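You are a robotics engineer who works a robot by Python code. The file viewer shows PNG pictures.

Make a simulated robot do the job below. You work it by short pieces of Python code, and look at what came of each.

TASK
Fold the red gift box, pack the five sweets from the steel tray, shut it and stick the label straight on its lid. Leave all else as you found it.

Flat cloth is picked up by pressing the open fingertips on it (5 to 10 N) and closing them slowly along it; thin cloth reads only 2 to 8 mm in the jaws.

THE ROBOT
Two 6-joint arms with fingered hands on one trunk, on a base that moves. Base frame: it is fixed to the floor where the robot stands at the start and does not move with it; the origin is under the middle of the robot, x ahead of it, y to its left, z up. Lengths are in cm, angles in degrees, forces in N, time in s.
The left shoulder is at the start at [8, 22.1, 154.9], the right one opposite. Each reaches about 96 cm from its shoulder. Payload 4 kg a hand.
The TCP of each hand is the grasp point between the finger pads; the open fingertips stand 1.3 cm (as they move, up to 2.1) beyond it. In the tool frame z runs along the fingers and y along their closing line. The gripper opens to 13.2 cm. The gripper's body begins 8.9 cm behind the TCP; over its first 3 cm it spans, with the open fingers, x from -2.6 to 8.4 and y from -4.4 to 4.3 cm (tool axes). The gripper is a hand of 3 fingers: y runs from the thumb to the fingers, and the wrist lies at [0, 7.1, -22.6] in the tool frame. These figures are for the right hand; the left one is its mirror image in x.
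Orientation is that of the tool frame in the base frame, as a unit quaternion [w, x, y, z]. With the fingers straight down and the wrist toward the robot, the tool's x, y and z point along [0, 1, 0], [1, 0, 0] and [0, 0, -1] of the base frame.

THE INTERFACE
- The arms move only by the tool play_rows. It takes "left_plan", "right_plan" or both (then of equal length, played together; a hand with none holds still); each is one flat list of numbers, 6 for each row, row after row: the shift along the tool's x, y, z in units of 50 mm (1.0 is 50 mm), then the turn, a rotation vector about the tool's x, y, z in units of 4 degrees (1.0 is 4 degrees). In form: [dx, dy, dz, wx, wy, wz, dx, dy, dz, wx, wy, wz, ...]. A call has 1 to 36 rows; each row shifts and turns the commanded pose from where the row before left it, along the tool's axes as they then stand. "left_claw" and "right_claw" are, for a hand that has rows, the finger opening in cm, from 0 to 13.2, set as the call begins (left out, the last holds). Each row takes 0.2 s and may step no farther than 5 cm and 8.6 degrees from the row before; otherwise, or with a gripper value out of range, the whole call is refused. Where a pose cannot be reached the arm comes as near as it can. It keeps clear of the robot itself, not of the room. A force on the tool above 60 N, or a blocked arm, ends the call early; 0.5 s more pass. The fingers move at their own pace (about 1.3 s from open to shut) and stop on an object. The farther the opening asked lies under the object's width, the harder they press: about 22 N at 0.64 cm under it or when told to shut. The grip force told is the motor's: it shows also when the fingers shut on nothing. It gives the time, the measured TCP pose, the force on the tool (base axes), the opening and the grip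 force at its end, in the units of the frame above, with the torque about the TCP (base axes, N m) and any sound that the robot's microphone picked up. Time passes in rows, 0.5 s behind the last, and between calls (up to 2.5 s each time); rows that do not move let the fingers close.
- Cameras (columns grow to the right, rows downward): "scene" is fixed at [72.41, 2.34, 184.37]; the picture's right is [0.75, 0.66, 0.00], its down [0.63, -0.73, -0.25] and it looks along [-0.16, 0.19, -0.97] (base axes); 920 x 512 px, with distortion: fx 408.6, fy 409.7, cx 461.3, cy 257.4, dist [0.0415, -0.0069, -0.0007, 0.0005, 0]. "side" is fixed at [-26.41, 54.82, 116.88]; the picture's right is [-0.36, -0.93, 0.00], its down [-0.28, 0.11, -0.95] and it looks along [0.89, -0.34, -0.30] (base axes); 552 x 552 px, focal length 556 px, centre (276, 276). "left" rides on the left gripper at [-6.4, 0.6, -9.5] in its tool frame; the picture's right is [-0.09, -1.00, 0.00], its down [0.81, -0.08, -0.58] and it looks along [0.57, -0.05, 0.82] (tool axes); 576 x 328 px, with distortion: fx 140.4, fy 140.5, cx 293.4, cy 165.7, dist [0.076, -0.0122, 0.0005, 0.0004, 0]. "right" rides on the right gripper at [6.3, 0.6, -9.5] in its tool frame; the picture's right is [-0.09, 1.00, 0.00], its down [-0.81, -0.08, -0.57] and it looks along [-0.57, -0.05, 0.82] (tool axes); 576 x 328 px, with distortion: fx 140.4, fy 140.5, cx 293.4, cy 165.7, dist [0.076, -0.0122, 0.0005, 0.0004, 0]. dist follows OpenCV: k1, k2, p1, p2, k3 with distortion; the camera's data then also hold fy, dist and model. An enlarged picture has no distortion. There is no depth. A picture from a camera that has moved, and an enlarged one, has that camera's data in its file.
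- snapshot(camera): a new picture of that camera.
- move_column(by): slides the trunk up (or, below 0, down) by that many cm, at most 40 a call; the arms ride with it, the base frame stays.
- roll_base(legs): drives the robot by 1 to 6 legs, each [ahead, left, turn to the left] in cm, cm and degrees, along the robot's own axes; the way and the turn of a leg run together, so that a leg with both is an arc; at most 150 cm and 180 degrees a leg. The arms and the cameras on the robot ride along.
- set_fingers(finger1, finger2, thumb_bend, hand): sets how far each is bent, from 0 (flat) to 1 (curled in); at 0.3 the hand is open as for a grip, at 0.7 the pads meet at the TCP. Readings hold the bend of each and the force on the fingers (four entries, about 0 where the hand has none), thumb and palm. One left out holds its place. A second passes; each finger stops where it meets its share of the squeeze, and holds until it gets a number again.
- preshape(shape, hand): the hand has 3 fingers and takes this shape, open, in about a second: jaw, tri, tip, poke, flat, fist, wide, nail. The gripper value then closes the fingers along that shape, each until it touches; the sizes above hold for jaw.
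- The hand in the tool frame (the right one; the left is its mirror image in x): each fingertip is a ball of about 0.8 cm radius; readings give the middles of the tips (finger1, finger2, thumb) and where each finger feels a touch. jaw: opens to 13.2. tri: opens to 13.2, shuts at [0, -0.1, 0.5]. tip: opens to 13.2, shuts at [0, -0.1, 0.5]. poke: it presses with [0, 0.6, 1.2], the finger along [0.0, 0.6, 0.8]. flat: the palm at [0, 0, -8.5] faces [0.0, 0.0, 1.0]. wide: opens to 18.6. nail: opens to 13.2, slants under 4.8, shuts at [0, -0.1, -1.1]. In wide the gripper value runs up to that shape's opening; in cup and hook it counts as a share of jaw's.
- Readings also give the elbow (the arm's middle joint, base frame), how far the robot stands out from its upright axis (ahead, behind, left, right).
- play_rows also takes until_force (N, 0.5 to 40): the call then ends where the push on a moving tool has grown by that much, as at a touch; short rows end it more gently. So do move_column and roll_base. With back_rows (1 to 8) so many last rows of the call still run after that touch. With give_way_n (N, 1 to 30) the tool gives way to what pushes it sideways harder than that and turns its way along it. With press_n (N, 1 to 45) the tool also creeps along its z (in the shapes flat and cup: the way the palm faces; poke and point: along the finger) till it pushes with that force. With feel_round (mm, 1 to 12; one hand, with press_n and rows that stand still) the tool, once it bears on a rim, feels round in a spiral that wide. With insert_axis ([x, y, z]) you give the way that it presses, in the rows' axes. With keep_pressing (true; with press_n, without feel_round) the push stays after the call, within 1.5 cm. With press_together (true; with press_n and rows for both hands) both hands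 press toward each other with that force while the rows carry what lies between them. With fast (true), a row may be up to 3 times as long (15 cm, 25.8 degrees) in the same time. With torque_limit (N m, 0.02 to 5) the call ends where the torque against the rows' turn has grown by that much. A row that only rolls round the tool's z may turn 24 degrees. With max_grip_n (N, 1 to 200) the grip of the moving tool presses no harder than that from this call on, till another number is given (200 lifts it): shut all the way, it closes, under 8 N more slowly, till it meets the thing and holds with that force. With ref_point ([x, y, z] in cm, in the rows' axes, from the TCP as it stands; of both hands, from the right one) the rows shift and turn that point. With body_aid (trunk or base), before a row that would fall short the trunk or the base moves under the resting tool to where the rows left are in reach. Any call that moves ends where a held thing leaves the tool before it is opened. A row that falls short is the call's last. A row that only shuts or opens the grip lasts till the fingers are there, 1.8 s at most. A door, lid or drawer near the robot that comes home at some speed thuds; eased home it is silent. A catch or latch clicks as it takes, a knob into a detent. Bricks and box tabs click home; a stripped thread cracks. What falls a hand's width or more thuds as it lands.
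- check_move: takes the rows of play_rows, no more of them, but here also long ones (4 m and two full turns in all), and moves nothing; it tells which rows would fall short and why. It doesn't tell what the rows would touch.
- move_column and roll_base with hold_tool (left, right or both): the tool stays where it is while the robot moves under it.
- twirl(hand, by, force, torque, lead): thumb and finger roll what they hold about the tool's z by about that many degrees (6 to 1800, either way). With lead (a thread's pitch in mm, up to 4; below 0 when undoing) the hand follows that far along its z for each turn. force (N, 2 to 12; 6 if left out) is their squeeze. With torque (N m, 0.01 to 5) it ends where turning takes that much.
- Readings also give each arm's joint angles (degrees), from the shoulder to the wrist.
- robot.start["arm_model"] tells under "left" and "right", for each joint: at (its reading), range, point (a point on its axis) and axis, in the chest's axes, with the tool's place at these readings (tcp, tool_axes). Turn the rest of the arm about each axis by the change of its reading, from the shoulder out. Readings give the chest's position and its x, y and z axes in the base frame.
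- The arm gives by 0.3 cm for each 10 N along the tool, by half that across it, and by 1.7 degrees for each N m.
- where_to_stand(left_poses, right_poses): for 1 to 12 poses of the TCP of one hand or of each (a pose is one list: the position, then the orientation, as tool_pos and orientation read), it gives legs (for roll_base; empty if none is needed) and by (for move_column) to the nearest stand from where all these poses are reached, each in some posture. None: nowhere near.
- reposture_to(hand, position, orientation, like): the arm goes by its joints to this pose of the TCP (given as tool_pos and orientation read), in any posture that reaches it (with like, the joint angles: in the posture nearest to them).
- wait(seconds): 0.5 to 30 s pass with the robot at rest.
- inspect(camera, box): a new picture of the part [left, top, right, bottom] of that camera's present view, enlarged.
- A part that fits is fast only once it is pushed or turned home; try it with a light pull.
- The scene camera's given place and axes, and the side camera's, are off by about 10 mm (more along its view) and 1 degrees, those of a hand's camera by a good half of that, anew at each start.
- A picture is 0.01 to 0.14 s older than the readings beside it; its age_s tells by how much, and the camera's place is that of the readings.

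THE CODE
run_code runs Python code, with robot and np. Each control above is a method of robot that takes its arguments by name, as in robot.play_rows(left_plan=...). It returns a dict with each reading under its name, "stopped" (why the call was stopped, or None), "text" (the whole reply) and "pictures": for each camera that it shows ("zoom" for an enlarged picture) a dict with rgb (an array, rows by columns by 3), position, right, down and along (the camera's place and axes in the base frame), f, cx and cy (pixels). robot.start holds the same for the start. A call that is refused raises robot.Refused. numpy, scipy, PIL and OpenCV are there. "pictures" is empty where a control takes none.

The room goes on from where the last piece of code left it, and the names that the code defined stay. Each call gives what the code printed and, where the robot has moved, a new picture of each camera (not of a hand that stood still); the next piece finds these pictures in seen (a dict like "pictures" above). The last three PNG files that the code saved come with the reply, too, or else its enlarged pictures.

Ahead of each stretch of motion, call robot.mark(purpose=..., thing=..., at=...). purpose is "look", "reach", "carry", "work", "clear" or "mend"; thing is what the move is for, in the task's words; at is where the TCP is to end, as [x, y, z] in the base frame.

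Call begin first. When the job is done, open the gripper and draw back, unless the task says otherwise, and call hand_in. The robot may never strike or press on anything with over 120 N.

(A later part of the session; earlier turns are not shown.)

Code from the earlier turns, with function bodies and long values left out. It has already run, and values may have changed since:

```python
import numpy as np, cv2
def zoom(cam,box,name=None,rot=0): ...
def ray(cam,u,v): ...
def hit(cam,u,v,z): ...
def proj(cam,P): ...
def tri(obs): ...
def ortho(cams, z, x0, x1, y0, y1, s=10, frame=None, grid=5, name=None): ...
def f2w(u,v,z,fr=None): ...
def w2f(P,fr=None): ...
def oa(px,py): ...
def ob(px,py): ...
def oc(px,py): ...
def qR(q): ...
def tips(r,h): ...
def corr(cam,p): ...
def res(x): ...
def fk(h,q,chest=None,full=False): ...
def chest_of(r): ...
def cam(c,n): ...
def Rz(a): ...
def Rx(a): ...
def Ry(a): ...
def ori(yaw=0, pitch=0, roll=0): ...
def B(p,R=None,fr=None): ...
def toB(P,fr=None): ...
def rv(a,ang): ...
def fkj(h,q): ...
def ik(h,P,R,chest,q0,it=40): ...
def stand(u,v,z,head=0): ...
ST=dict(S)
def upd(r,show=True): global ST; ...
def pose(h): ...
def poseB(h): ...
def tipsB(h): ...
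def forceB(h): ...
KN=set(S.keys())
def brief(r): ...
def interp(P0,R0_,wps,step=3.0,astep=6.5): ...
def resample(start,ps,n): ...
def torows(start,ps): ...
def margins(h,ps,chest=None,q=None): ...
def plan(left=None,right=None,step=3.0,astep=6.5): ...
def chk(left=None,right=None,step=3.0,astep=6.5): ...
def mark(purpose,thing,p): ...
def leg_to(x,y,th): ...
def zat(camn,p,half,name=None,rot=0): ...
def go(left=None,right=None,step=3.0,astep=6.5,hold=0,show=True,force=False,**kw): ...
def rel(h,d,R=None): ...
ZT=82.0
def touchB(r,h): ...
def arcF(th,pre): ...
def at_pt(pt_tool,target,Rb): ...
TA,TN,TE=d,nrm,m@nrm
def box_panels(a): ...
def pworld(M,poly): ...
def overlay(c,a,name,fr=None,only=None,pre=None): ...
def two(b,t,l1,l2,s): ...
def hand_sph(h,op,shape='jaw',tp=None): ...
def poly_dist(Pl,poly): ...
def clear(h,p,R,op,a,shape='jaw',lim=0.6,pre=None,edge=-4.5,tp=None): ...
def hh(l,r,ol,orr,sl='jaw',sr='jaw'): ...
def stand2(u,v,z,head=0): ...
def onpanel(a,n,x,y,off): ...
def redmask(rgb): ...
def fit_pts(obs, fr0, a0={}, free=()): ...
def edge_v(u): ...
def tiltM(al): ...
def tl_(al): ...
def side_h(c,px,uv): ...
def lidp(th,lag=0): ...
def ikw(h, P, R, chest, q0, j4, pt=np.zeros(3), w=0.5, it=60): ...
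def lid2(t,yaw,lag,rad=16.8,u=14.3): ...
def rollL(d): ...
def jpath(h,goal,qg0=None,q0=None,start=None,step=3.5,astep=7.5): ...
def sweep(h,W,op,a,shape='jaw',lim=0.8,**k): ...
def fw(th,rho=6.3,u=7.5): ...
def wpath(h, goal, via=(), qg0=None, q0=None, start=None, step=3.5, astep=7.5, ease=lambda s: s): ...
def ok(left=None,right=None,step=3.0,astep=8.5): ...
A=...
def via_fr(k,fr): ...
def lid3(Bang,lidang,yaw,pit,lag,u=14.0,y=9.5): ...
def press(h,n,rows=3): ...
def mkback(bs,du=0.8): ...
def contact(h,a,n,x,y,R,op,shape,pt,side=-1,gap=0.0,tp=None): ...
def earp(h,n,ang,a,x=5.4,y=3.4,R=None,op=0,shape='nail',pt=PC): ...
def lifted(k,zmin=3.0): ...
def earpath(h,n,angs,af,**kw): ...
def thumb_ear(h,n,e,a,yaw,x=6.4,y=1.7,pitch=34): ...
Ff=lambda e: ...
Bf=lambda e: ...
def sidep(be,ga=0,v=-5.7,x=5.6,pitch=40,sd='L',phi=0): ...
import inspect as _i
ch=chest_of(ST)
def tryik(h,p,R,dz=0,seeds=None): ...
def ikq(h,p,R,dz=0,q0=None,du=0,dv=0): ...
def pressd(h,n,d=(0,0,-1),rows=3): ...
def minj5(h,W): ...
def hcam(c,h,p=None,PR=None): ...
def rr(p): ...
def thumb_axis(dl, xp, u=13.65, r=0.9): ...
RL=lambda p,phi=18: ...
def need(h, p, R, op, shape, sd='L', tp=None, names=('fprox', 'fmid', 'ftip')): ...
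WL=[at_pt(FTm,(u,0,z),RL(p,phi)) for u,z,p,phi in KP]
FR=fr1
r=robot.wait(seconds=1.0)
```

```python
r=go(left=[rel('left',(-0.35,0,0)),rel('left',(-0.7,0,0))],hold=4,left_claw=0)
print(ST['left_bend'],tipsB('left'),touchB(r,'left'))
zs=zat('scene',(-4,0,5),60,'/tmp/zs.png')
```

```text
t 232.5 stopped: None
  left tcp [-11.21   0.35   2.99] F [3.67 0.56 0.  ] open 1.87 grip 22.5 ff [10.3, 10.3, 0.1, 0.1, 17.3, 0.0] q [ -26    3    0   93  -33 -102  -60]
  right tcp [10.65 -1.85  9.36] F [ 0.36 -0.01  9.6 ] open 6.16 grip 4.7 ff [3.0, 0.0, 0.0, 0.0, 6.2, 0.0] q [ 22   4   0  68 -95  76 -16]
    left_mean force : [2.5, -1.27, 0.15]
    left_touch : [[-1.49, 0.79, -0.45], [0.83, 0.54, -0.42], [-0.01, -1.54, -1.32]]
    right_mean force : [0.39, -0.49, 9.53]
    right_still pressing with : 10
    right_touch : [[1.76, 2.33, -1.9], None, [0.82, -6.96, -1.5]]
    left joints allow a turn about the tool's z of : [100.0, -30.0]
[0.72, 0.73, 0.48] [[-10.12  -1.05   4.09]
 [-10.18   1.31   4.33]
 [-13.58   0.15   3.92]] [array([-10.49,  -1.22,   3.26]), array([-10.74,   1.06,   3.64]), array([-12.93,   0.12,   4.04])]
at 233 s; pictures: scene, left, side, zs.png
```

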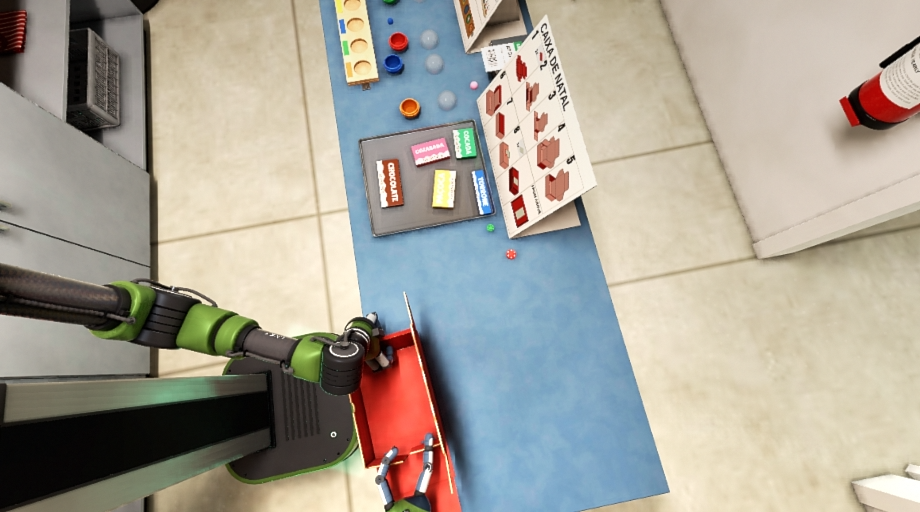

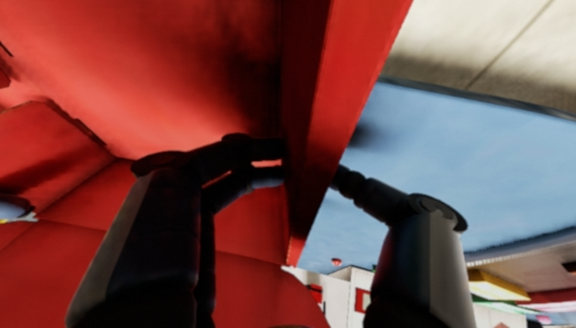

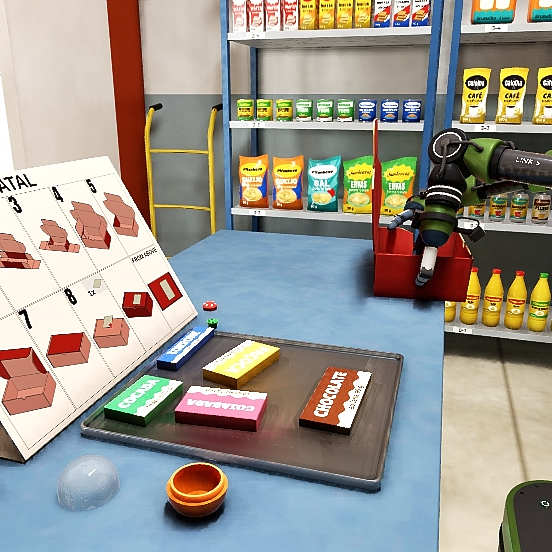

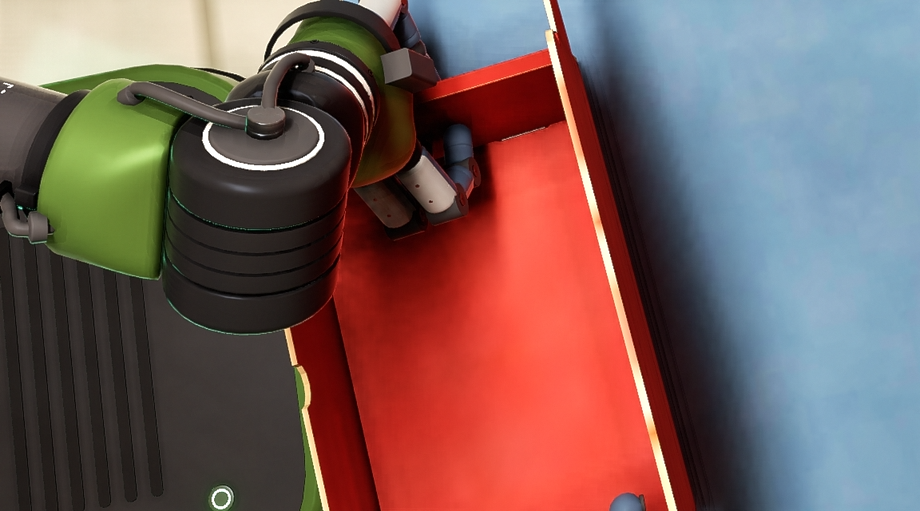

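```python
p0,Rn=poseB('left');piv=np.array([-12.9,0,3.9])
W=[(piv+Ry(-t)@(p0-piv),Ry(-t)@Rn) for t in (2.5,5,7.5,10)]
print(W[-1][0],W[-1][1][:,2],Rn[:,2])
r=go(left=W,hold=2)
print(ST['left_bend'],tipsB('left'),touchB(r,'left'))
zs=zat('scene',(-6,2,5),45,'/tmp/zs.png')
zd=zat('side',(-12,0,6),70,'/tmp/zd.png')
```

```text
[-11.07   0.35   3.3 ] [ 0.32  0.19 -0.93] [ 0.15  0.19 -0.97]
t 233.9 stopped: None
  left tcp [-11.04   0.37   3.29] F [-0.78  1.04 -2.2 ] open 1.69 grip 22.3 ff [7.0, 8.9, 0.0, 0.0, 17.0, 0.0] q [-21   0   0  97 -24 -97 -62]
  right tcp [10.54 -1.78  9.26] F [ 0.5  -1.34  9.3 ] open 6.16 grip 4.3 ff [2.8, 0.1, 0.0, 0.1, 6.2, 0.0] q [ 22   4   0  68 -95  76 -16]
    left_mean force : [0.32, 0.41, -1.49]
    left_touch : [[-1.21, 0.36, -1.2], [1.13, 0.4, -1.1], [0.02, -1.49, -1.33]]
    right_mean force : [0.76, -1.35, 8.85]
    right_still pressing with : 10
    right_touch : [[1.83, 2.36, -1.89], None, [0.76, -6.91, -1.44]]
    left joints allow a turn about the tool's z of : [100.0, -40.0]
[0.74, 0.74, 0.48] [[-10.41  -1.04   4.36]
 [-10.53   1.3    4.92]
 [-13.35   0.14   4.06]] [array([-11.04,  -1.06,   4.29]), array([-11.05,   1.25,   4.66]), array([-12.87,   0.17,   4.06])]
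at 234 s; pictures: scene, left, side, zs.png, zd.png
```

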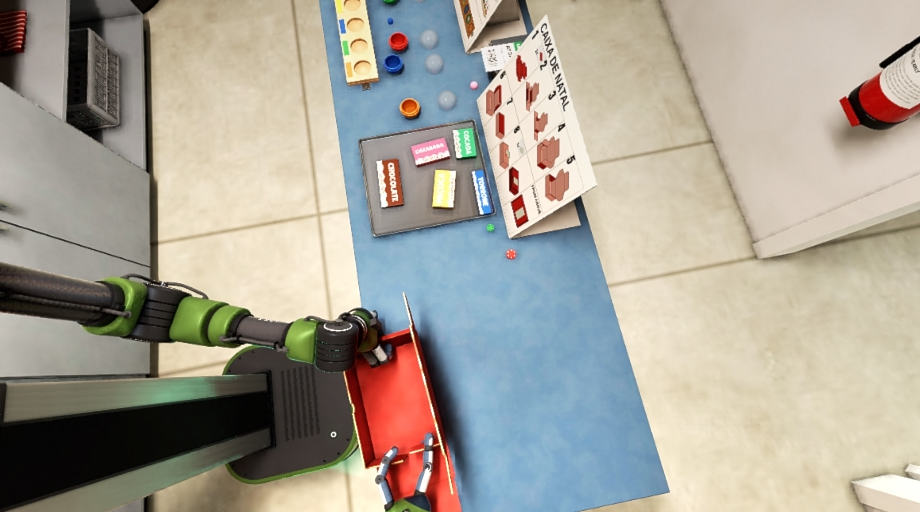

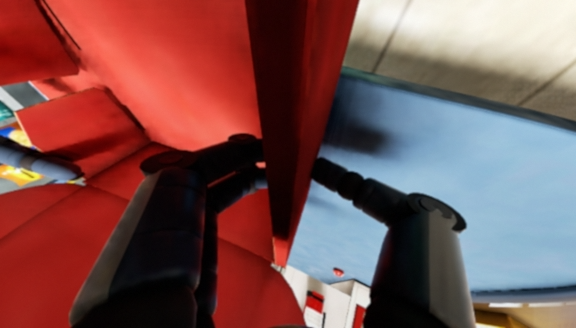

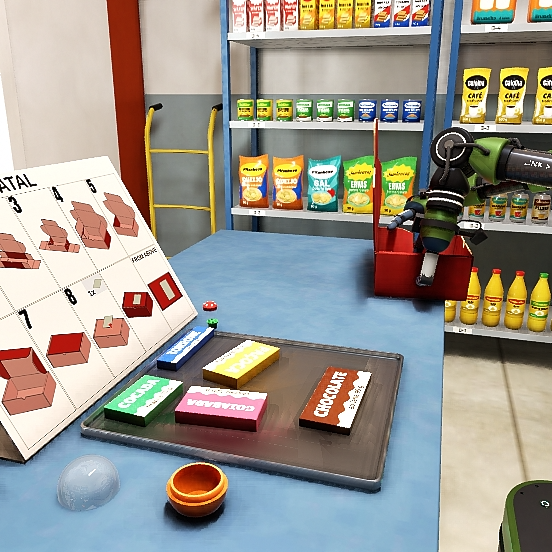

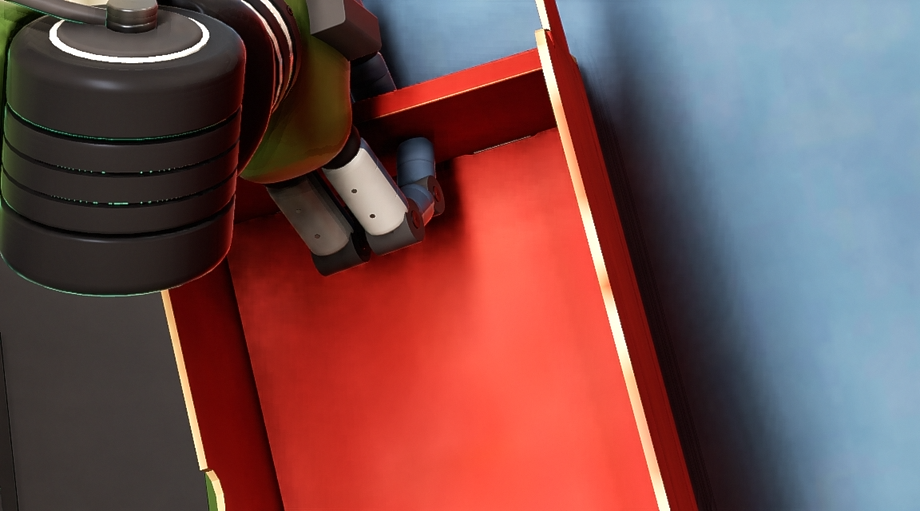

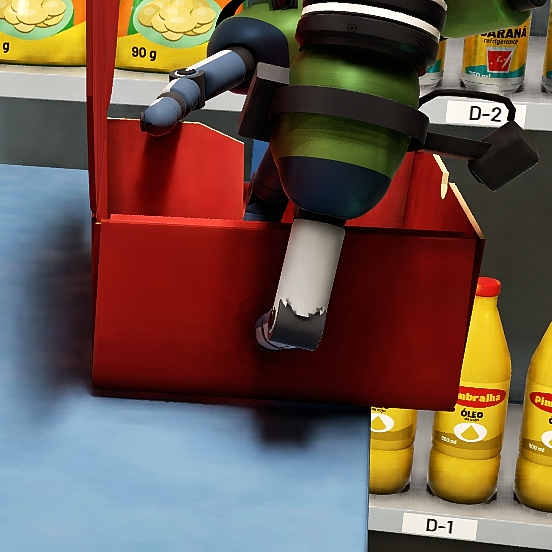

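```python
zs=zat('scene',(-11.5,4.3,3),22,'/tmp/zs.png')
for ga in(170,175,180):
    print(ga,proj(zs,[B(onpanel(dict(L=90,iL=ga),'iL',-8.05,v,-0.125)) for v in(2.9,5.8,7.6)]).ravel())
print('slot',proj(zs,[B((u,v,0.25)) for u in(-11.75,-12.25) for v in(2.6,6.1)]).ravel())
print('spine',proj(zs,[B((u,7.9,8.5)) for u in(-12.72,-11.88)]).ravel())
zl=zoom('left',[200,0,400,120],'/tmp/zl.png')
zd=zat('side',(-12,5,8),25,'/tmp/zd.png')
print(ST['left_opening'])
```

```text
170 [434.31 330.87 568.2  290.77 651.04 265.97]
175 [427.14 298.83 560.65 258.92 643.25 234.23]
180 [419.47 266.47 552.68 226.71 635.1  202.12]
slot [407.68 276.59 568.37 228.62 401.88 253.43 562.4  205.57]
spine [592.06 125.04 603.01 166.84]
1.69
at 236 s; pictures: zs.png, zl.png, zd.png
```

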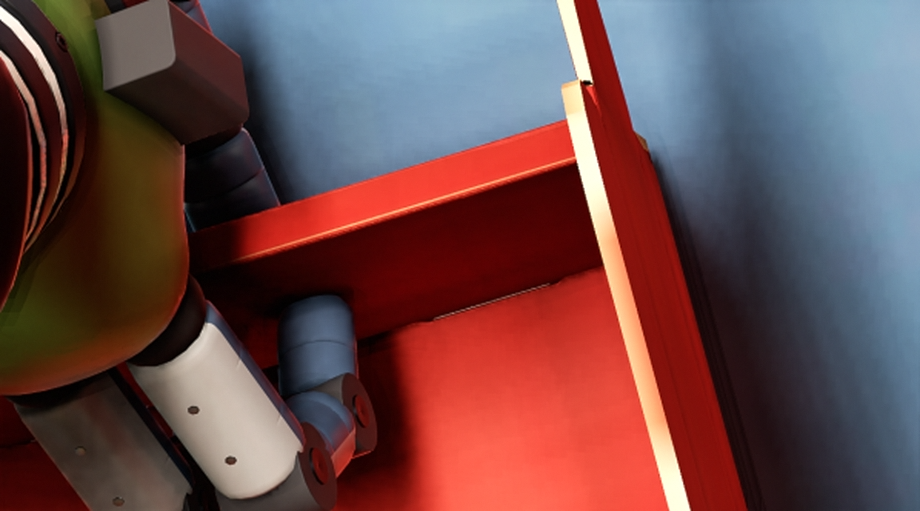

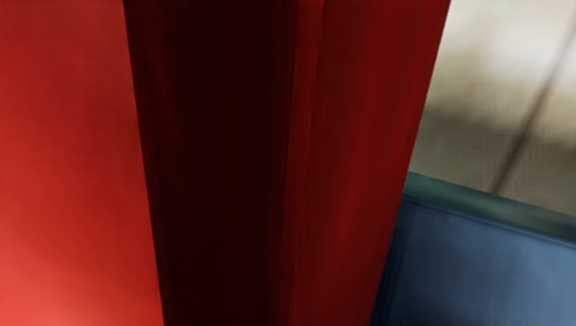

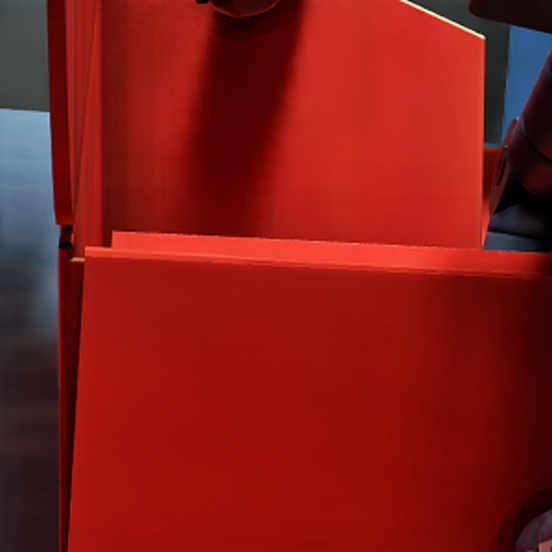

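```python
Rg=RL(5,7)
g=at_pt(np.array([0,-0.35,-1.15]),(-11.9,0.2,2.35),Rg)
print(g[0],clear('left',*g,1.9,dict(A,L=90,iL=171),'nail',lim=1.2),ikq('left',*g))
r=robot.play_rows(left_plan=[0.]*6,left_claw=0,max_grip_n=2);upd(r)
r=go(left=[g],step=0.6,astep=3.5,until_force=8)
print(ST['left_bend'],tipsB('left'),touchB(r,'left'))
```

```text
[-11.45   0.34   1.24] {'F': ('cam', 1.1), 'FL': ('ttip', 0.0), 'BL': ('ttip', -0.5), 'L': ('ttip', -0.2), 'sL': ('cam', 0.6), 'iL': ('ftip', 0.3)} ([-26, 7, 0, 84, -34, -103, -60], 12, np.float64(0.0))
t 236.9 stopped: None
  left tcp [-11.03   0.33   3.31] F [-0.87  0.63 -1.3 ] open 1.61 grip 3.3 ff [0.5, 1.4, 0.1, 0.0, 3.4, 0.1] q [-21   0   0  97 -24 -97 -62]
  right tcp [10.51 -1.8   9.26] F [-0.01 -0.36  9.7 ] open 6.16 grip 4.7 ff [3.0, 0.0, 0.0, 0.1, 5.9, 0.0] q [ 22   4   0  68 -95  76 -16]
    left_mean force : [-1.45, 1.13, -0.74]
    left_touch : [[-1.18, 0.07, -1.41], [1.2, 0.07, -1.31], [0.04, -1.66, -1.0]]
    right_mean force : [0.33, -0.91, 8.9]
    right_still pressing with : 10
    right_touch : [[1.88, 2.3, -1.91], None, [0.82, -6.97, -1.42]]
    left joints allow a turn about the tool's z of : [100.0, -40.0]
t 238.4 stopped: None
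  left tcp [-11.46   0.43   1.52] F [ 3.08 -1.12  4.4 ] open 1.69 grip 1.7 ff [2.4, 2.3, 0.1, 0.0, 1.1, 0.1] q [ -26    6    0   86  -34 -104  -61]
  right tcp [10.62 -1.76  9.37] F [0.69 1.15 8.8 ] open 6.16 grip 4.3 ff [3.2, 0.0, 0.0, 0.0, 6.1, 0.0] q [ 22   4   0  68 -95  76 -16]
    left_touch : [[-1.24, 0.41, -1.08], [1.17, 0.32, -1.0], [-0.1, -1.53, -1.21]]
    right_still pressing with : 10
    right_touch : [[1.76, 2.41, -1.86], None, [0.8, -6.97, -1.51]]
    left joints allow a turn about the tool's z of : [100.0, -20.0]
[0.74, 0.74, 0.48] [[-10.54  -0.9    2.58]
 [-10.54   1.53   2.77]
 [-13.9    0.32   2.69]] [array([-11.16,  -0.94,   2.47]), array([-11.23,   1.46,   2.68]), array([-13.1 ,   0.21,   2.56])]
at 238 s; pictures: scene, left, side
```

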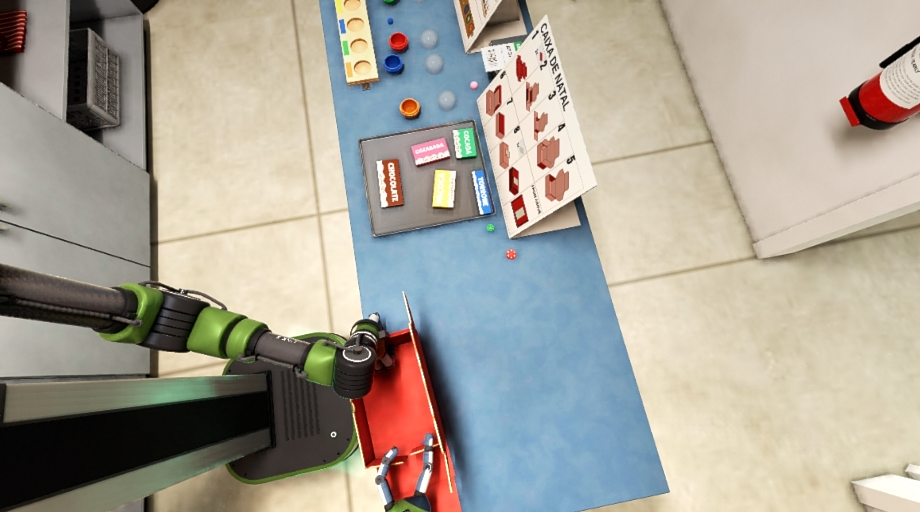

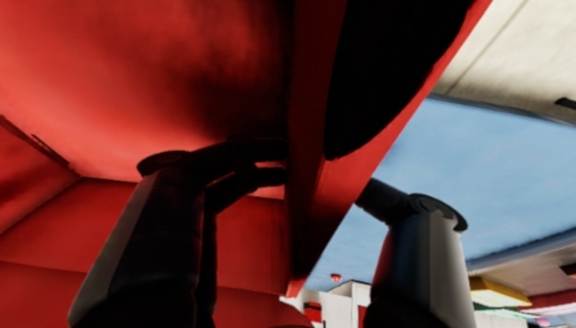

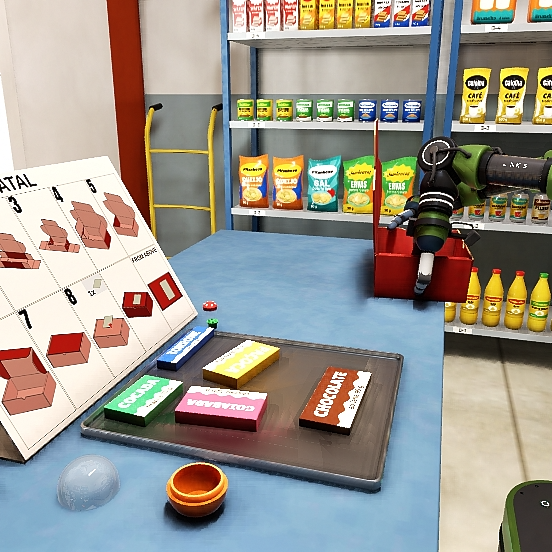

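```python
p0,Rn=poseB('left');piv=np.array([-13.1,0,2.55])
W=[(p0,Rn),(p0,Rn)]+[(piv+Ry(-t)@(p0-piv)+np.array([0.1,0,0.1]),Ry(-t)@Rn) for t in (3,6,9,12)]
r=go(left=W,hold=2,left_claw=0,max_grip_n=200)
print(ST['left_bend'],tipsB('left'),touchB(r,'left'))
zs=zat('scene',(-11.5,4.3,3),22,'/tmp/zs.png')
zd=zat('side',(-12,5,8),25,'/tmp/zd.png')
```

```text
t 240.1 stopped: None
  left tcp [-11.57   0.33   1.74] F [-3.31 -1.51 -0.7 ] open 0.85 grip 21.9 ff [7.7, 7.4, 0.0, 0.1, 17.9, 0.0] q [-21   2   0  92 -24 -98 -64]
  right tcp [10.58 -1.73  9.18] F [ 0.47 -0.18  9.4 ] open 6.15 grip 4.3 ff [3.0, 0.0, 0.1, 0.1, 6.3, 0.0] q [ 22   4   0  68 -95  76 -16]
    left_mean force : [-2.57, 0.4, -0.93]
    left_touch : [[-1.2, -0.13, -1.39], [1.2, -0.05, -1.27], [-0.05, -1.12, -1.28]]
    right_mean force : [0.67, -0.83, 8.47]
    right_still pressing with : 10
    right_touch : [[1.85, 2.37, -1.92], None, [0.87, -6.96, -1.51]]
    left joints allow a turn about the tool's z of : [100.0, -40.0]
[0.77, 0.76, 0.48] [[-11.39  -1.     3.02]
 [-11.53   1.35   3.06]
 [-13.56   0.17   2.68]] [array([-12.07,  -1.03,   2.88]), array([-12.02,   1.36,   3.08]), array([-13.02,   0.13,   2.62])]
at 240 s; pictures: scene, left, side, zs.png, zd.png
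```

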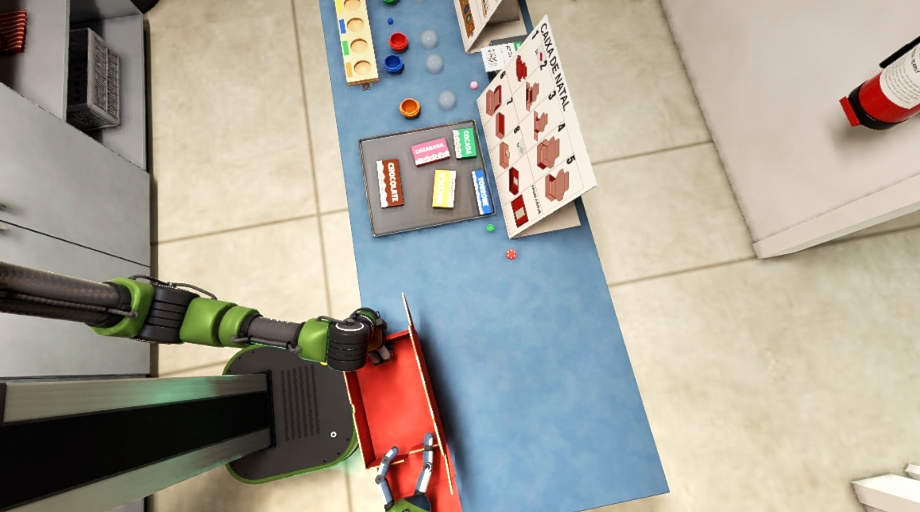

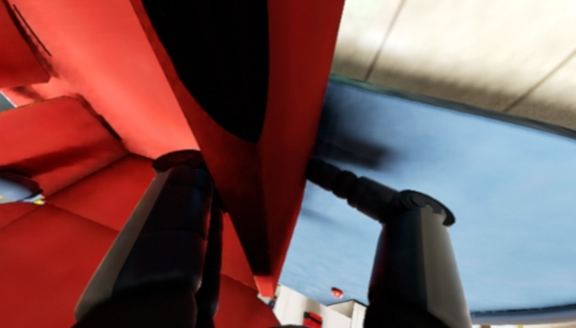

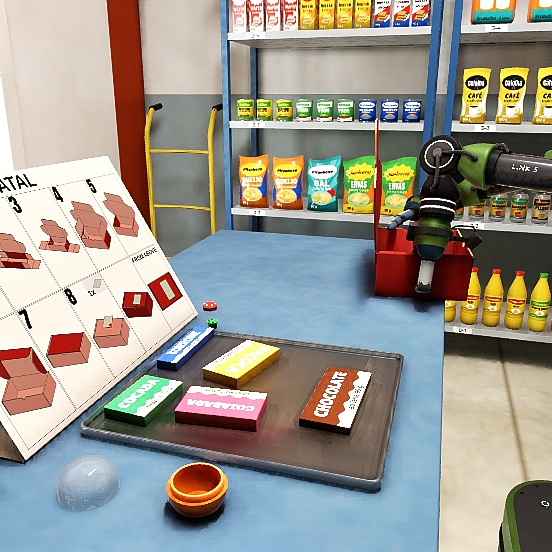

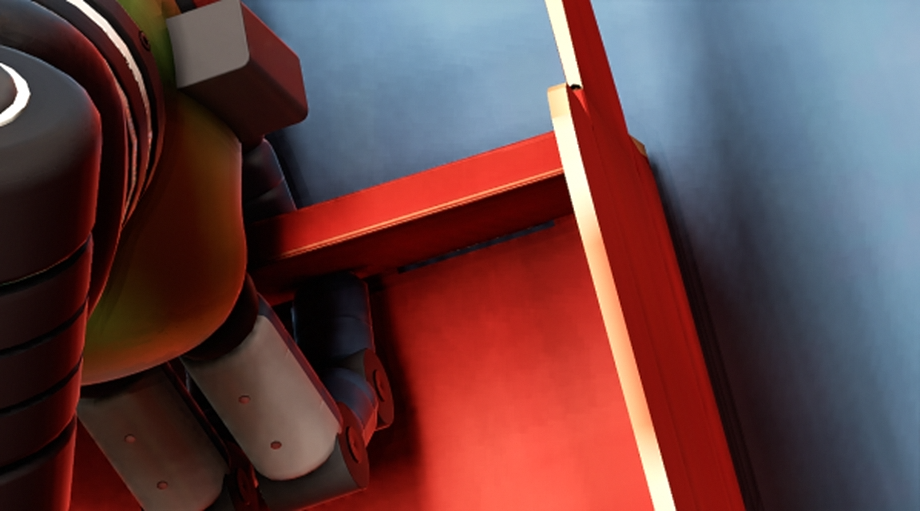

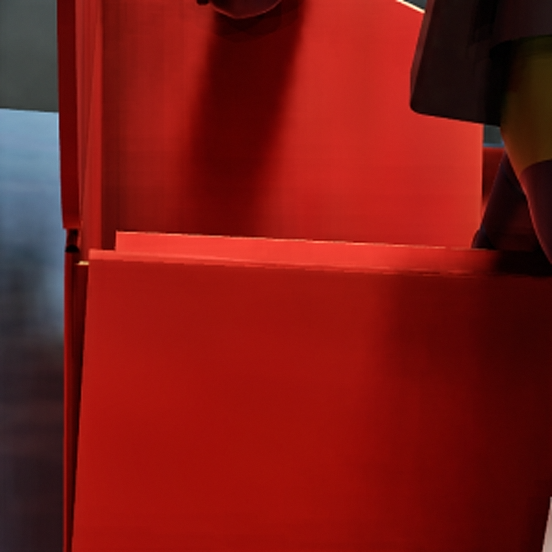

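```python
g=at_pt(np.array([0,-0.3,-1.3]),(-12.45,0.2,2.0),RL(1,2.5))
print(g[0],clear('left',*g,0.85,dict(A,L=90,iL=180),'nail',lim=1.2),ikq('left',*g),ok(left=[g]))
mark('work','left inner wall of the box (press its top down)',g[0])
r=go(left=[g],step=0.4,astep=3,until_force=25)
print(r['text'])
print(ST['left_bend'],tipsB('left'),touchB(r,'left'))
zd=zat('side',(-12,0,8),60,'/tmp/zd.png')
```

```text
[-12.13   0.26   0.71] {'base': ('ftip', 0.8), 'FL': ('ttip', 0.0), 'BL': ('ttip', -0.5), 'L': ('ttip', -0.1), 'sL': ('cam', 0.7), 'iL': ('ftip', 0.2), 'table': ('ftip', 1.0)} ([-26, 10, 0, 78, -35, -106, -62], 9, np.float64(0.0)) (True, 'every row is in reach')
t 242.0 stopped: None
  left tcp [-11.71   0.28   1.17] F [ 0.45 -3.5  11.8 ] open 0.79 grip 21.9 ff [10.6, 11.0, 0.1, 0.0, 21.7, 0.0] q [ -27   10    0   80  -35 -107  -63]
  right tcp [10.6  -1.92  9.33] F [ 0.38 -0.23  9.6 ] open 5.81 grip 5.4 ff [3.9, 0.1, 0.0, 0.0, 6.0, 0.0] q [ 22   4   0  67 -95  76 -16]
    left_touch : [[-1.17, -0.24, -0.95], [1.14, -0.17, -0.89], [-0.04, -1.05, -1.35]]
    right_still pressing with : 10
    right_touch : [[1.79, 2.35, -2.13], None, [0.76, -6.96, -1.51]]
    left joints allow a turn about the tool's z of : [100.0, -20.0]
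time_s: 242.0
left_tool_pos: [54.41, -5.65, 83.17]
left_orientation: [-0.001, 0.876, 0.481, 0.028]
left_force: [-1.5, -3.2, 11.8]
left_wrist_torque: [0.1, -0.09, 0.02]
left_opening: 0.79
left_finger_force: 21.9
left_shape: nail
left_bend: [0.77, 0.77, 0.49]
left_finger forces: [10.6, 11.0, 0.1, 0.0, 21.7, 0.0]
left_fingertips: [[-1.11, 0.46, -1.25], [1.21, 0.4, -1.22], [-0.01, -1.66, -1.41]]
left_touch: [[-1.17, -0.24, -0.95], [1.14, -0.17, -0.89], [-0.04, -1.05, -1.35]]
left_joint angles: [-26.6, 9.5, 0.0, 80.5, -35.0, -107.3, -62.6]
left_elbow: [28.69, -24.94, 109.75]
right_tool_pos: [72.05, -19.49, 91.33]
right_orientation: [-0.148, 0.704, -0.242, -0.651]
right_force: [0.2, -0.4, 9.6]
right_still pressing with: 10
right_wrist_torque: [0.14, -0.33, -0.03]
right_opening: 5.81
right_finger_force: 5.4
right_shape: fingers
right_bend: [0.77, 0.75, 0.3]
right_finger forces: [3.9, 0.1, 0.0, 0.0, 6.0, 0.0]
right_fingertips: [[1.17, -0.3, -0.39], [-1.19, -0.07, -0.15], [-0.01, -7.53, 0.39]]
right_touch: [[1.79, 2.35, -2.13], -, [0.76, -6.96, -1.51]]
right_joint angles: [22.2, 4.3, 0.0, 67.3, -94.6, 75.7, -16.2]
right_elbow: [60.11, -52.76, 108.54]
left joints allow a turn about the tool's z of: [100.0, -20.0]
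trunk travel left (down, up): [-71.2, 12.8]
robot x, y, heading: [31.92, -48.77, 52.2]
stands out: [56.3, 29.0, 31.6, 42.0]
chest position: [32.03, -48.99, 146.01]
chest axes: [[0.6119, 0.7909, 0.0002], [-0.7909, 0.6119, 0.0006], [0.0004, -0.0005, 1.0]]
[0.77, 0.77, 0.49] [[-11.28  -0.89   2.37]
 [-11.34   1.43   2.46]
 [-13.41   0.2    2.54]] [array([-11.97,  -0.93,   2.05]), array([-11.91,   1.38,   2.11]), array([-12.8 ,   0.18,   2.49])]
at 242 s; pictures: scene, right, left, side, zd.png
```

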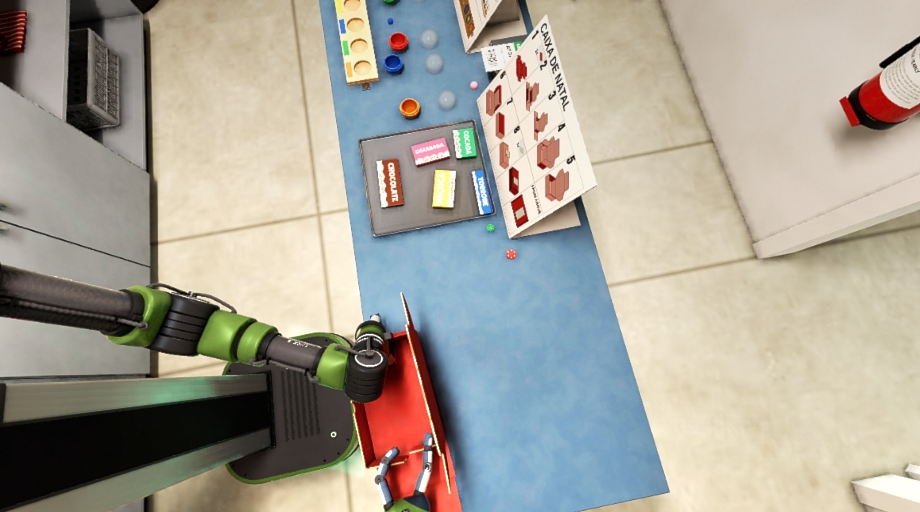

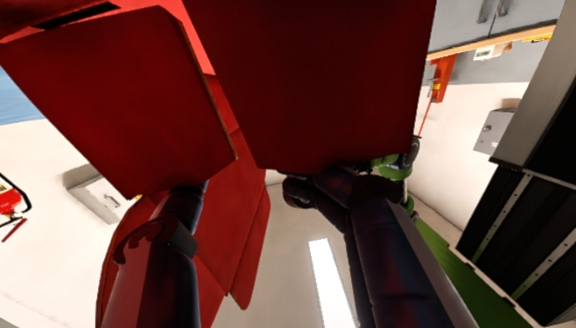

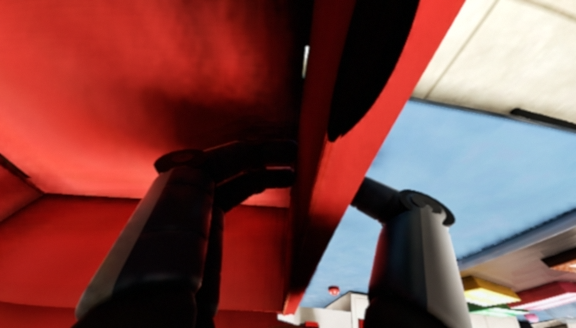

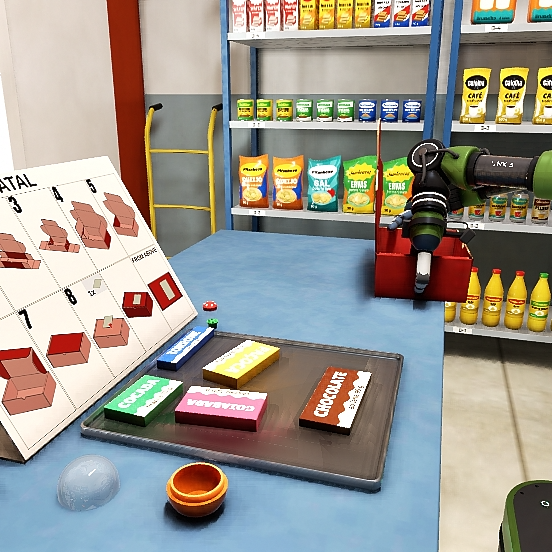

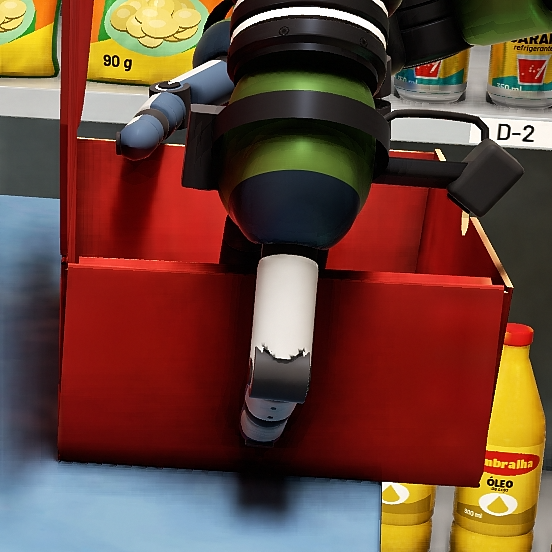

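```python
print(KN)
print([k for k in ST if 'sound' in k or 'hear' in k or 'click' in k])
zd=zat('side',(-12,5,8),25,'/tmp/zd.png')
zl=zoom('left',[230,0,430,114],'/tmp/zl.png')
zl2=zoom('left',[230,210,430,324],'/tmp/zl2.png')
```

```text
{'left_tool_pos', 'left_elbow', 'right_finger_force', 'stopped', 'right_joint angles', 'time_s', 'left_joint angles', 'right_bend', 'text', 'right_fingertips', 'left_opening', 'right_force', 'left_finger_force', 'left_fingertips', 'right_finger forces', 'trunk travel left (down, up)', 'right_elbow', 'chest axes', 'left_orientation', 'right_wrist_torque', 'left_bend', 'arm_model', 'right_orientation', 'left_shape', 'chest position', 'right_tool_pos', 'pictures', 'left_finger forces', 'right_opening', 'robot x, y, heading', 'left_force', 'right_shape', 'left_wrist_torque', 'stands out'}
[]
at 242 s; pictures: zd.png, zl.png, zl2.png
```

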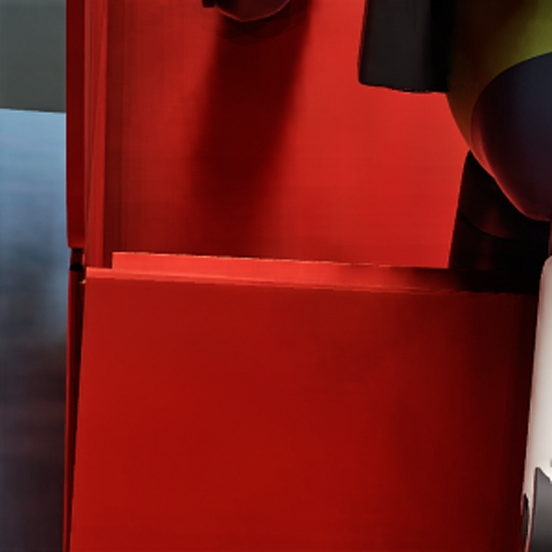

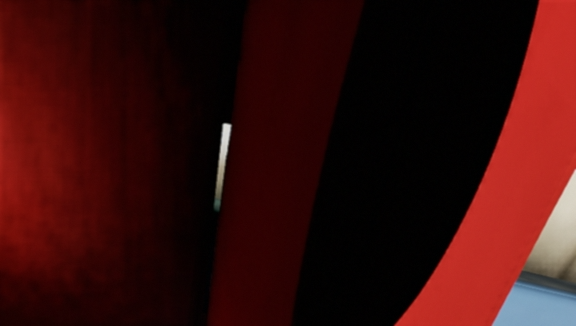

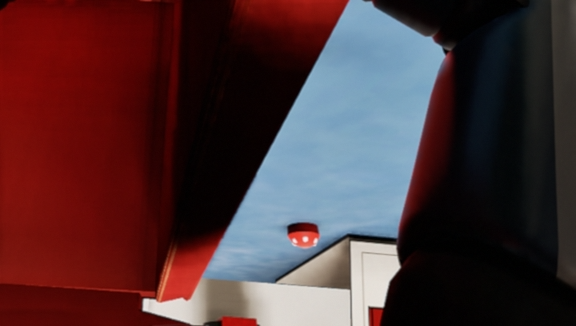

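```python
r=go(left=[rel('left',(0,0,-1.0))],step=0.2,left_claw=0,max_grip_n=10,until_force=20)
print(ST['left_bend'],tipsB('left'),touchB(r,'left'))
print([l for l in r['text'].split('\n') if 'sound' in l.lower() or 'click' in l.lower()])
zd=zat('side',(-12,5,8),25,'/tmp/zd.png')
```

```text
t 243.6 stopped: None
  left tcp [-11.69   0.48   0.17] F [ 0.96 -0.58 10.8 ] open 1.0 grip 9.9 ff [5.5, 3.6, 0.0, 0.0, 7.4, 0.1] q [ -27   10    0   78  -35 -106  -62]
  right tcp [10.48 -1.84  9.23] F [ 0.42  0.27 10.6 ] open 6.13 grip 5.7 ff [4.6, 0.1, 0.1, 0.0, 5.9, 0.0] q [ 22   4   0  67 -95  76 -16]
    left_touch : [[-1.21, -0.17, -1.1], [1.07, -0.18, -1.26], [0.0, -1.22, -1.4]]
    right_still pressing with : 10
    right_touch : [[1.83, 2.52, -1.97], None, [0.78, -7.0, -1.49]]
    left joints allow a turn about the tool's z of : [100.0, -20.0]
    heard : click, click
[0.77, 0.76, 0.48] [[-11.28  -0.82   1.64]
 [-11.32   1.66   1.28]
 [-13.48   0.47   1.52]] [array([-11.88,  -0.78,   1.21]), array([-11.9 ,   1.49,   1.47]), array([-12.94,   0.41,   1.54])]
['heard: click, click']
at 244 s; pictures: scene, right, left, side, zd.png
```

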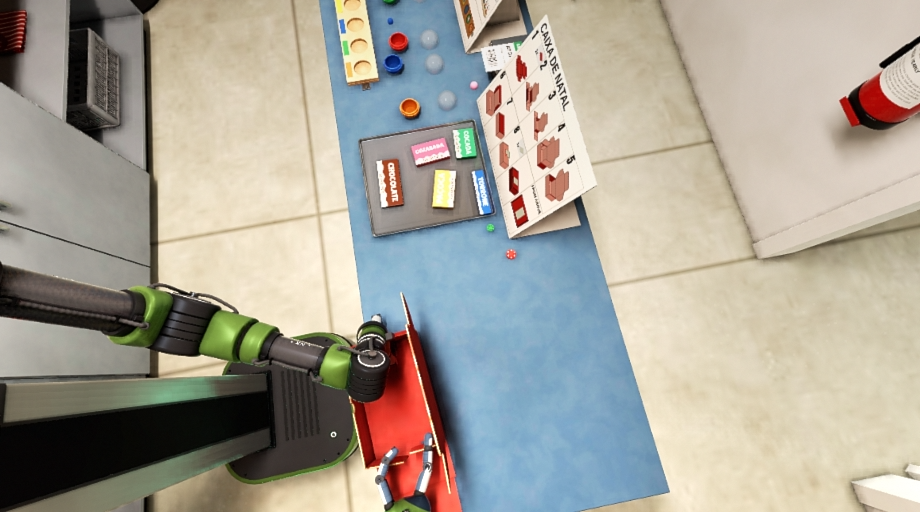

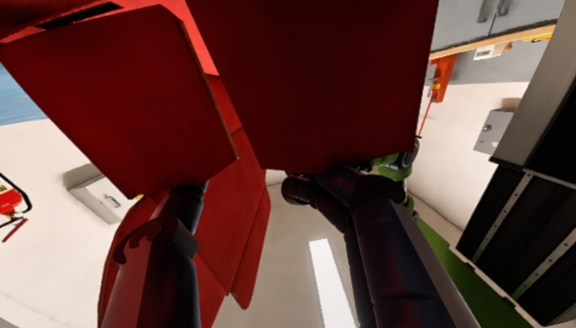

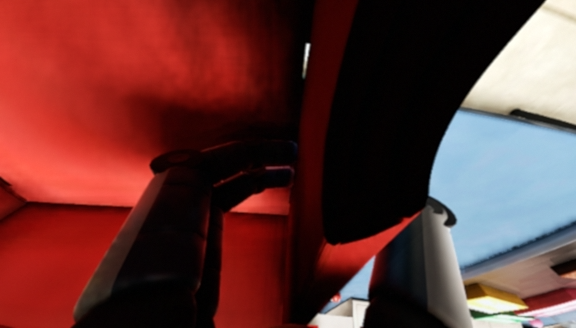

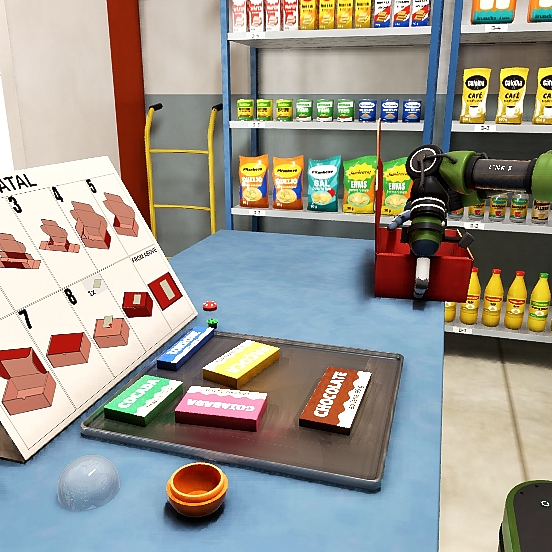

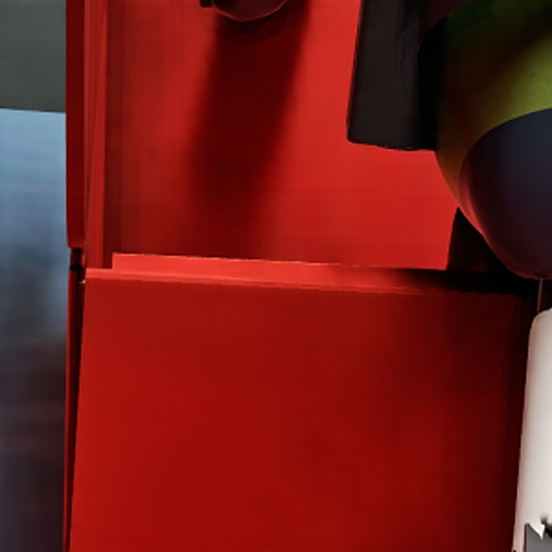

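```python
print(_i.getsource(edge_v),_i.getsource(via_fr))
A.update(L=90,iL=180,FL=90,BL=90,B=88,F=88,FR=80,BR=82,R=0,iR=0)
_hs=hand_sph
def hand_sph(h,op,shape='jaw',tp=None):
    Sx,N=_hs(h,op,shape,tp)
    if shape=='nail' and op<4.9 and tp is None:
        ex=[]
        for x in(1.2,-1.2):
            t=np.array([x,op/2+.8,-1.15]);m=np.array([x,op/2+2.64,-1.99]);k=np.array([x,op/4+4.85,-5.3])
            ex+=[np.r_[t+(m-t)*s,0.8+0.1*s] for s in(0.33,0.66,1)]+[np.r_[m+(k-m)*s,0.9+0.1*s] for s in(0.2,0.4,0.6,0.8)]
        Sx=np.vstack([Sx,ex]);N=np.r_[N,['fmid']*len(ex)]
    return Sx,N
FR0=FR
piv=B((-12.3,0.3,0))[:2];ang=-7.0
FRn=(tuple(piv+Rz(ang)[:2,:2]@(np.array(FR[0])-piv)),FR[1]+ang)
FR=FRn
print(FRn,[round(edge_v(u),2) for u in(-12.6,0,12.6,25,32)],'table right end u',toB(np.r_[np.array(TA[:2])*89.3+np.array(TN[:2])*TE,ZT]))
RR=lambda p,phi: Rx(phi)@ori(90,p)
FTu=np.array([-1.2,3.12,-1.15])
def needR(P_,op=4.6):
    Sx,N=hand_sph('right',op,'nail');Wp=Sx[:,:3]@P_[1].T+np.array(P_[0]);rad=Sx[:,3];k=np.isin(N,('fprox','fmid','ftip'));Wp=Wp[k];rad=rad[k];Nn=N[k]
    for t in np.arange(270,-12,-0.5):
        a={'R':min(t,90),'iR':max(t-90,0)};best=None
        for n in(('iR','R') if t<60 else('iR',)):
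            M,poly=box_panels(a)[n];Lc=(Wp-M[:3,3])@M[:3,:3]
            d=poly_dist(Lc,poly)-rad-0.125;i=np.argmin(d)
            if d[i]<0: return float(t),n,str(Nn[i]),Lc[i].round(1).tolist(),'normal',round(float(np.degrees(np.arccos(min(1,abs(Lc[i,2])/(rad[i]+0.125+d[i]))))))
def showR(KP,q=None):
    W=[at_pt(FTu,k[:3],RR(k[3],k[4])) for k in KP];q=q or [0,0,0,90,-60,-30,-40]
    for k,P_ in zip(KP,W):
        n=needR(P_);t=max(n[0],0) if n else 0
        r_=ikq('right',*P_,q0=q);q=r_[0]
        print(k,n,{a:b for a,b in clear('right',*P_,4.6,dict(A,R=min(t,90),iR=max(t-90,0)),'nail',lim=0.9,edge=edge_v(28)).items() if not(a=='iR' and b[0][0]=='f')},r_[:2])
    return W
W=showR([(27,-6.3,-1.8,8,75),(27,-6.3,-0.8,8,75),(26.8,-5.8,2,14,68),(26.4,-4.8,4.5,24,58),(25.8,-3.5,6.8,36,45),(25,-2,8.8,48,32),(23,-0.5,11.1,50,20),(20,0.8,12.9,46,15),(17,1.1,14,42,15)])
FR=FR0
```

```text
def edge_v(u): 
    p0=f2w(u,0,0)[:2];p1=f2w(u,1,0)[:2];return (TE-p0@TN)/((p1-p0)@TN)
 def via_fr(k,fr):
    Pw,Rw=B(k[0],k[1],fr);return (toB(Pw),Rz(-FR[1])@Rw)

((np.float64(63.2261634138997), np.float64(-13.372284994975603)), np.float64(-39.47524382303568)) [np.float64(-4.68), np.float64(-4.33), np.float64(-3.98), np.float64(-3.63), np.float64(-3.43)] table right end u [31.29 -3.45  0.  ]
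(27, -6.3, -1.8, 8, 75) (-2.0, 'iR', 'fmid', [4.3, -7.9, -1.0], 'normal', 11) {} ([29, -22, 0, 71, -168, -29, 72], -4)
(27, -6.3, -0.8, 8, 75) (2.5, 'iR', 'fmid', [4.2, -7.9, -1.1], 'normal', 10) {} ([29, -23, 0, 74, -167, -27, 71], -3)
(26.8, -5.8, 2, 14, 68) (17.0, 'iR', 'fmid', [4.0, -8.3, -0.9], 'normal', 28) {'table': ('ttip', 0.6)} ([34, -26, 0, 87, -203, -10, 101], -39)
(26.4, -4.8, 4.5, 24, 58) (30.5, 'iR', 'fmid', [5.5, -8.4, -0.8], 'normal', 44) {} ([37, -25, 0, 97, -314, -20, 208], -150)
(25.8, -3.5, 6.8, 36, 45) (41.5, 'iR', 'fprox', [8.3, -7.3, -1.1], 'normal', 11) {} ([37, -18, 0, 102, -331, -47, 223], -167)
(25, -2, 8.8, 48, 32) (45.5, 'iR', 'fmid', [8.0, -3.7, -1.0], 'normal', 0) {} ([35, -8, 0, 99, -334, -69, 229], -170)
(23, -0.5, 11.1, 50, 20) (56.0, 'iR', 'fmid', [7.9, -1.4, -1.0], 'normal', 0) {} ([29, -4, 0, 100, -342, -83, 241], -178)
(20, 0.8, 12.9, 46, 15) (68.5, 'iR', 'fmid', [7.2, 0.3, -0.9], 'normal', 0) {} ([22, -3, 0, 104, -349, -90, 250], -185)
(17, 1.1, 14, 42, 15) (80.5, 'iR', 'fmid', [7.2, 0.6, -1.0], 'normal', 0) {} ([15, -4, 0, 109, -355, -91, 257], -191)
at 244 s; pictures: none, as the robot has not moved
```

```python
def posik(h,pt,target,q0,wr):
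    q=np.array(q0,float);q[4:]=wr;c=chest_of(ST);P=c[1].T@(B(target)-c[0])
    for k in range(40):
        p,Rt,J,_=fkj(h,q);d_=Rt@pt;Jp=(J[:3]+np.cross(J[3:].T/20,d_).T)[:,:3];e=P-p-d_
        if np.linalg.norm(e)<0.005: break
        q[[0,1,3]]+=np.clip(np.degrees(np.linalg.solve(Jp.T@Jp+0.5*np.eye(3),Jp.T@e)),-8,8)
    p,Rt,_,_=fkj(h,q);return q,(toB(c[0]+c[1]@p),Rz(-FR[1])@c[1]@Rt)
def angs(R,h='right'):
    z=R[:,2];s=-1 if h=='right' else 1
    p=np.degrees(np.arcsin(s*z[0]));phi=np.degrees(np.arctan2(z[1],-z[2]));D=(RR(p,phi) if h=='right' else RL(p,phi)).T@R
    return round(p),round(phi),round(np.degrees(np.arctan2(D[1,0],D[0,0])))
FR=FRn
P0=at_pt(FTu,(27,-6.2,-1.8),RR(8,75));q0,e,m=ik('right',*B(*P0),ch,[29,-22,0,71,12,29,-108],it=100);print(q0,e,m)
P1=at_pt(FTu,(25,-2,8.8),RR(48,32));q1,e,m=ik('right',*B(*P1),ch,[35,-8,0,99,26,-69,-131],it=100);print(q1,e,m)
q=q0
for tgt,s in[((27,-6.2,-1.8),0),((27,-6.2,-0.6),0.03),((27,-5.9,0.8),0.12),((26.9,-5.6,2.2),0.22),((26.8,-5.2,3.5),0.37),((26.6,-4.7,4.8),0.48),((26.3,-4.1,6),0.6),((26,-3.5,7),0.73),((25.5,-2.8,8),0.86),((25,-2,8.8),1)]:
    q,P_=posik('right',FTu,tgt,q,q0[4:]+(q1-q0)[4:]*s);n=needR(P_);t=max(n[0],0) if n else 0
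    print(tgt,np.round(q).astype(int),angs(P_[1]),n,{a:b for a,b in clear('right',*P_,4.6,dict(A,R=t),'nail',lim=1.2,edge=edge_v(28)).items() if not(a=='iR' and b[0][0]=='f')})
FR=FR0
```

```text
[  28.42  -21.86    0.     70.94   12.81   28.57 -108.06] 0.0034962956207720344 44.141827297456786
[  35.48   -8.48    0.     98.52   25.74  -69.16 -130.79] 0.010643199270795892 41.20623755545233
(27, -6.2, -1.8) [  28  -22    0   72   13   29 -108] (8, 75, 0) (-2.0, 'iR', 'fmid', [4.3, -7.8, -1.0], 'normal', 6) {}
(27, -6.2, -0.6) [  29  -24    0   76   13   26 -109] (8, 75, 0) (3.5, 'iR', 'fmid', [3.7, -7.9, -1.0], 'normal', 9) {}
(27, -5.9, 0.8) [  29  -26    0   83   14   17 -111] (10, 72, 2) (11.0, 'iR', 'fmid', [3.8, -8.3, -0.9], 'normal', 29) {'table': ('ttip', 1.1)}
(26.9, -5.6, 2.2) [  30  -27    0   89   16    7 -113] (12, 68, 3) (18.5, 'iR', 'fmid', [4.1, -7.9, -1.0], 'normal', 11) {'table': ('ttip', 0.8)}
(26.8, -5.2, 3.5) [  32  -28    0   96   18   -8 -116] (16, 63, 6) (26.5, 'iR', 'fmid', [4.7, -8.1, -1.0], 'normal', 19) {'table': ('ttip', 0.8)}
(26.6, -4.7, 4.8) [  33  -27    0  100   19  -18 -119] (20, 59, 7) (33.0, 'iR', 'fmid', [5.7, -8.1, -0.9], 'normal', 24) {}
(26.3, -4.1, 6) [  34  -25    0  103   21  -30 -122] (25, 55, 8) (39.0, 'iR', 'fprox', [7.1, -8.2, -0.9], 'normal', 33) {}
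(26, -3.5, 7) [  36  -21    0  105   22  -43 -125] (31, 49, 7) (42.5, 'iR', 'fprox', [8.2, -7.4, -1.1], 'normal', 7) {}
(25.5, -2.8, 8) [  36  -16    0  104   24  -55 -128] (39, 43, 5) (44.0, 'iR', 'fmid', [8.3, -5.6, -0.9], 'normal', 17) {}
(25, -2, 8.8) [  35   -9    0   99   26  -69 -131] (48, 32, 0) (45.5, 'iR', 'fmid', [8.0, -3.7, -1.0], 'normal', 0) {}
at 244 s; pictures: none, as the robot has not moved
```

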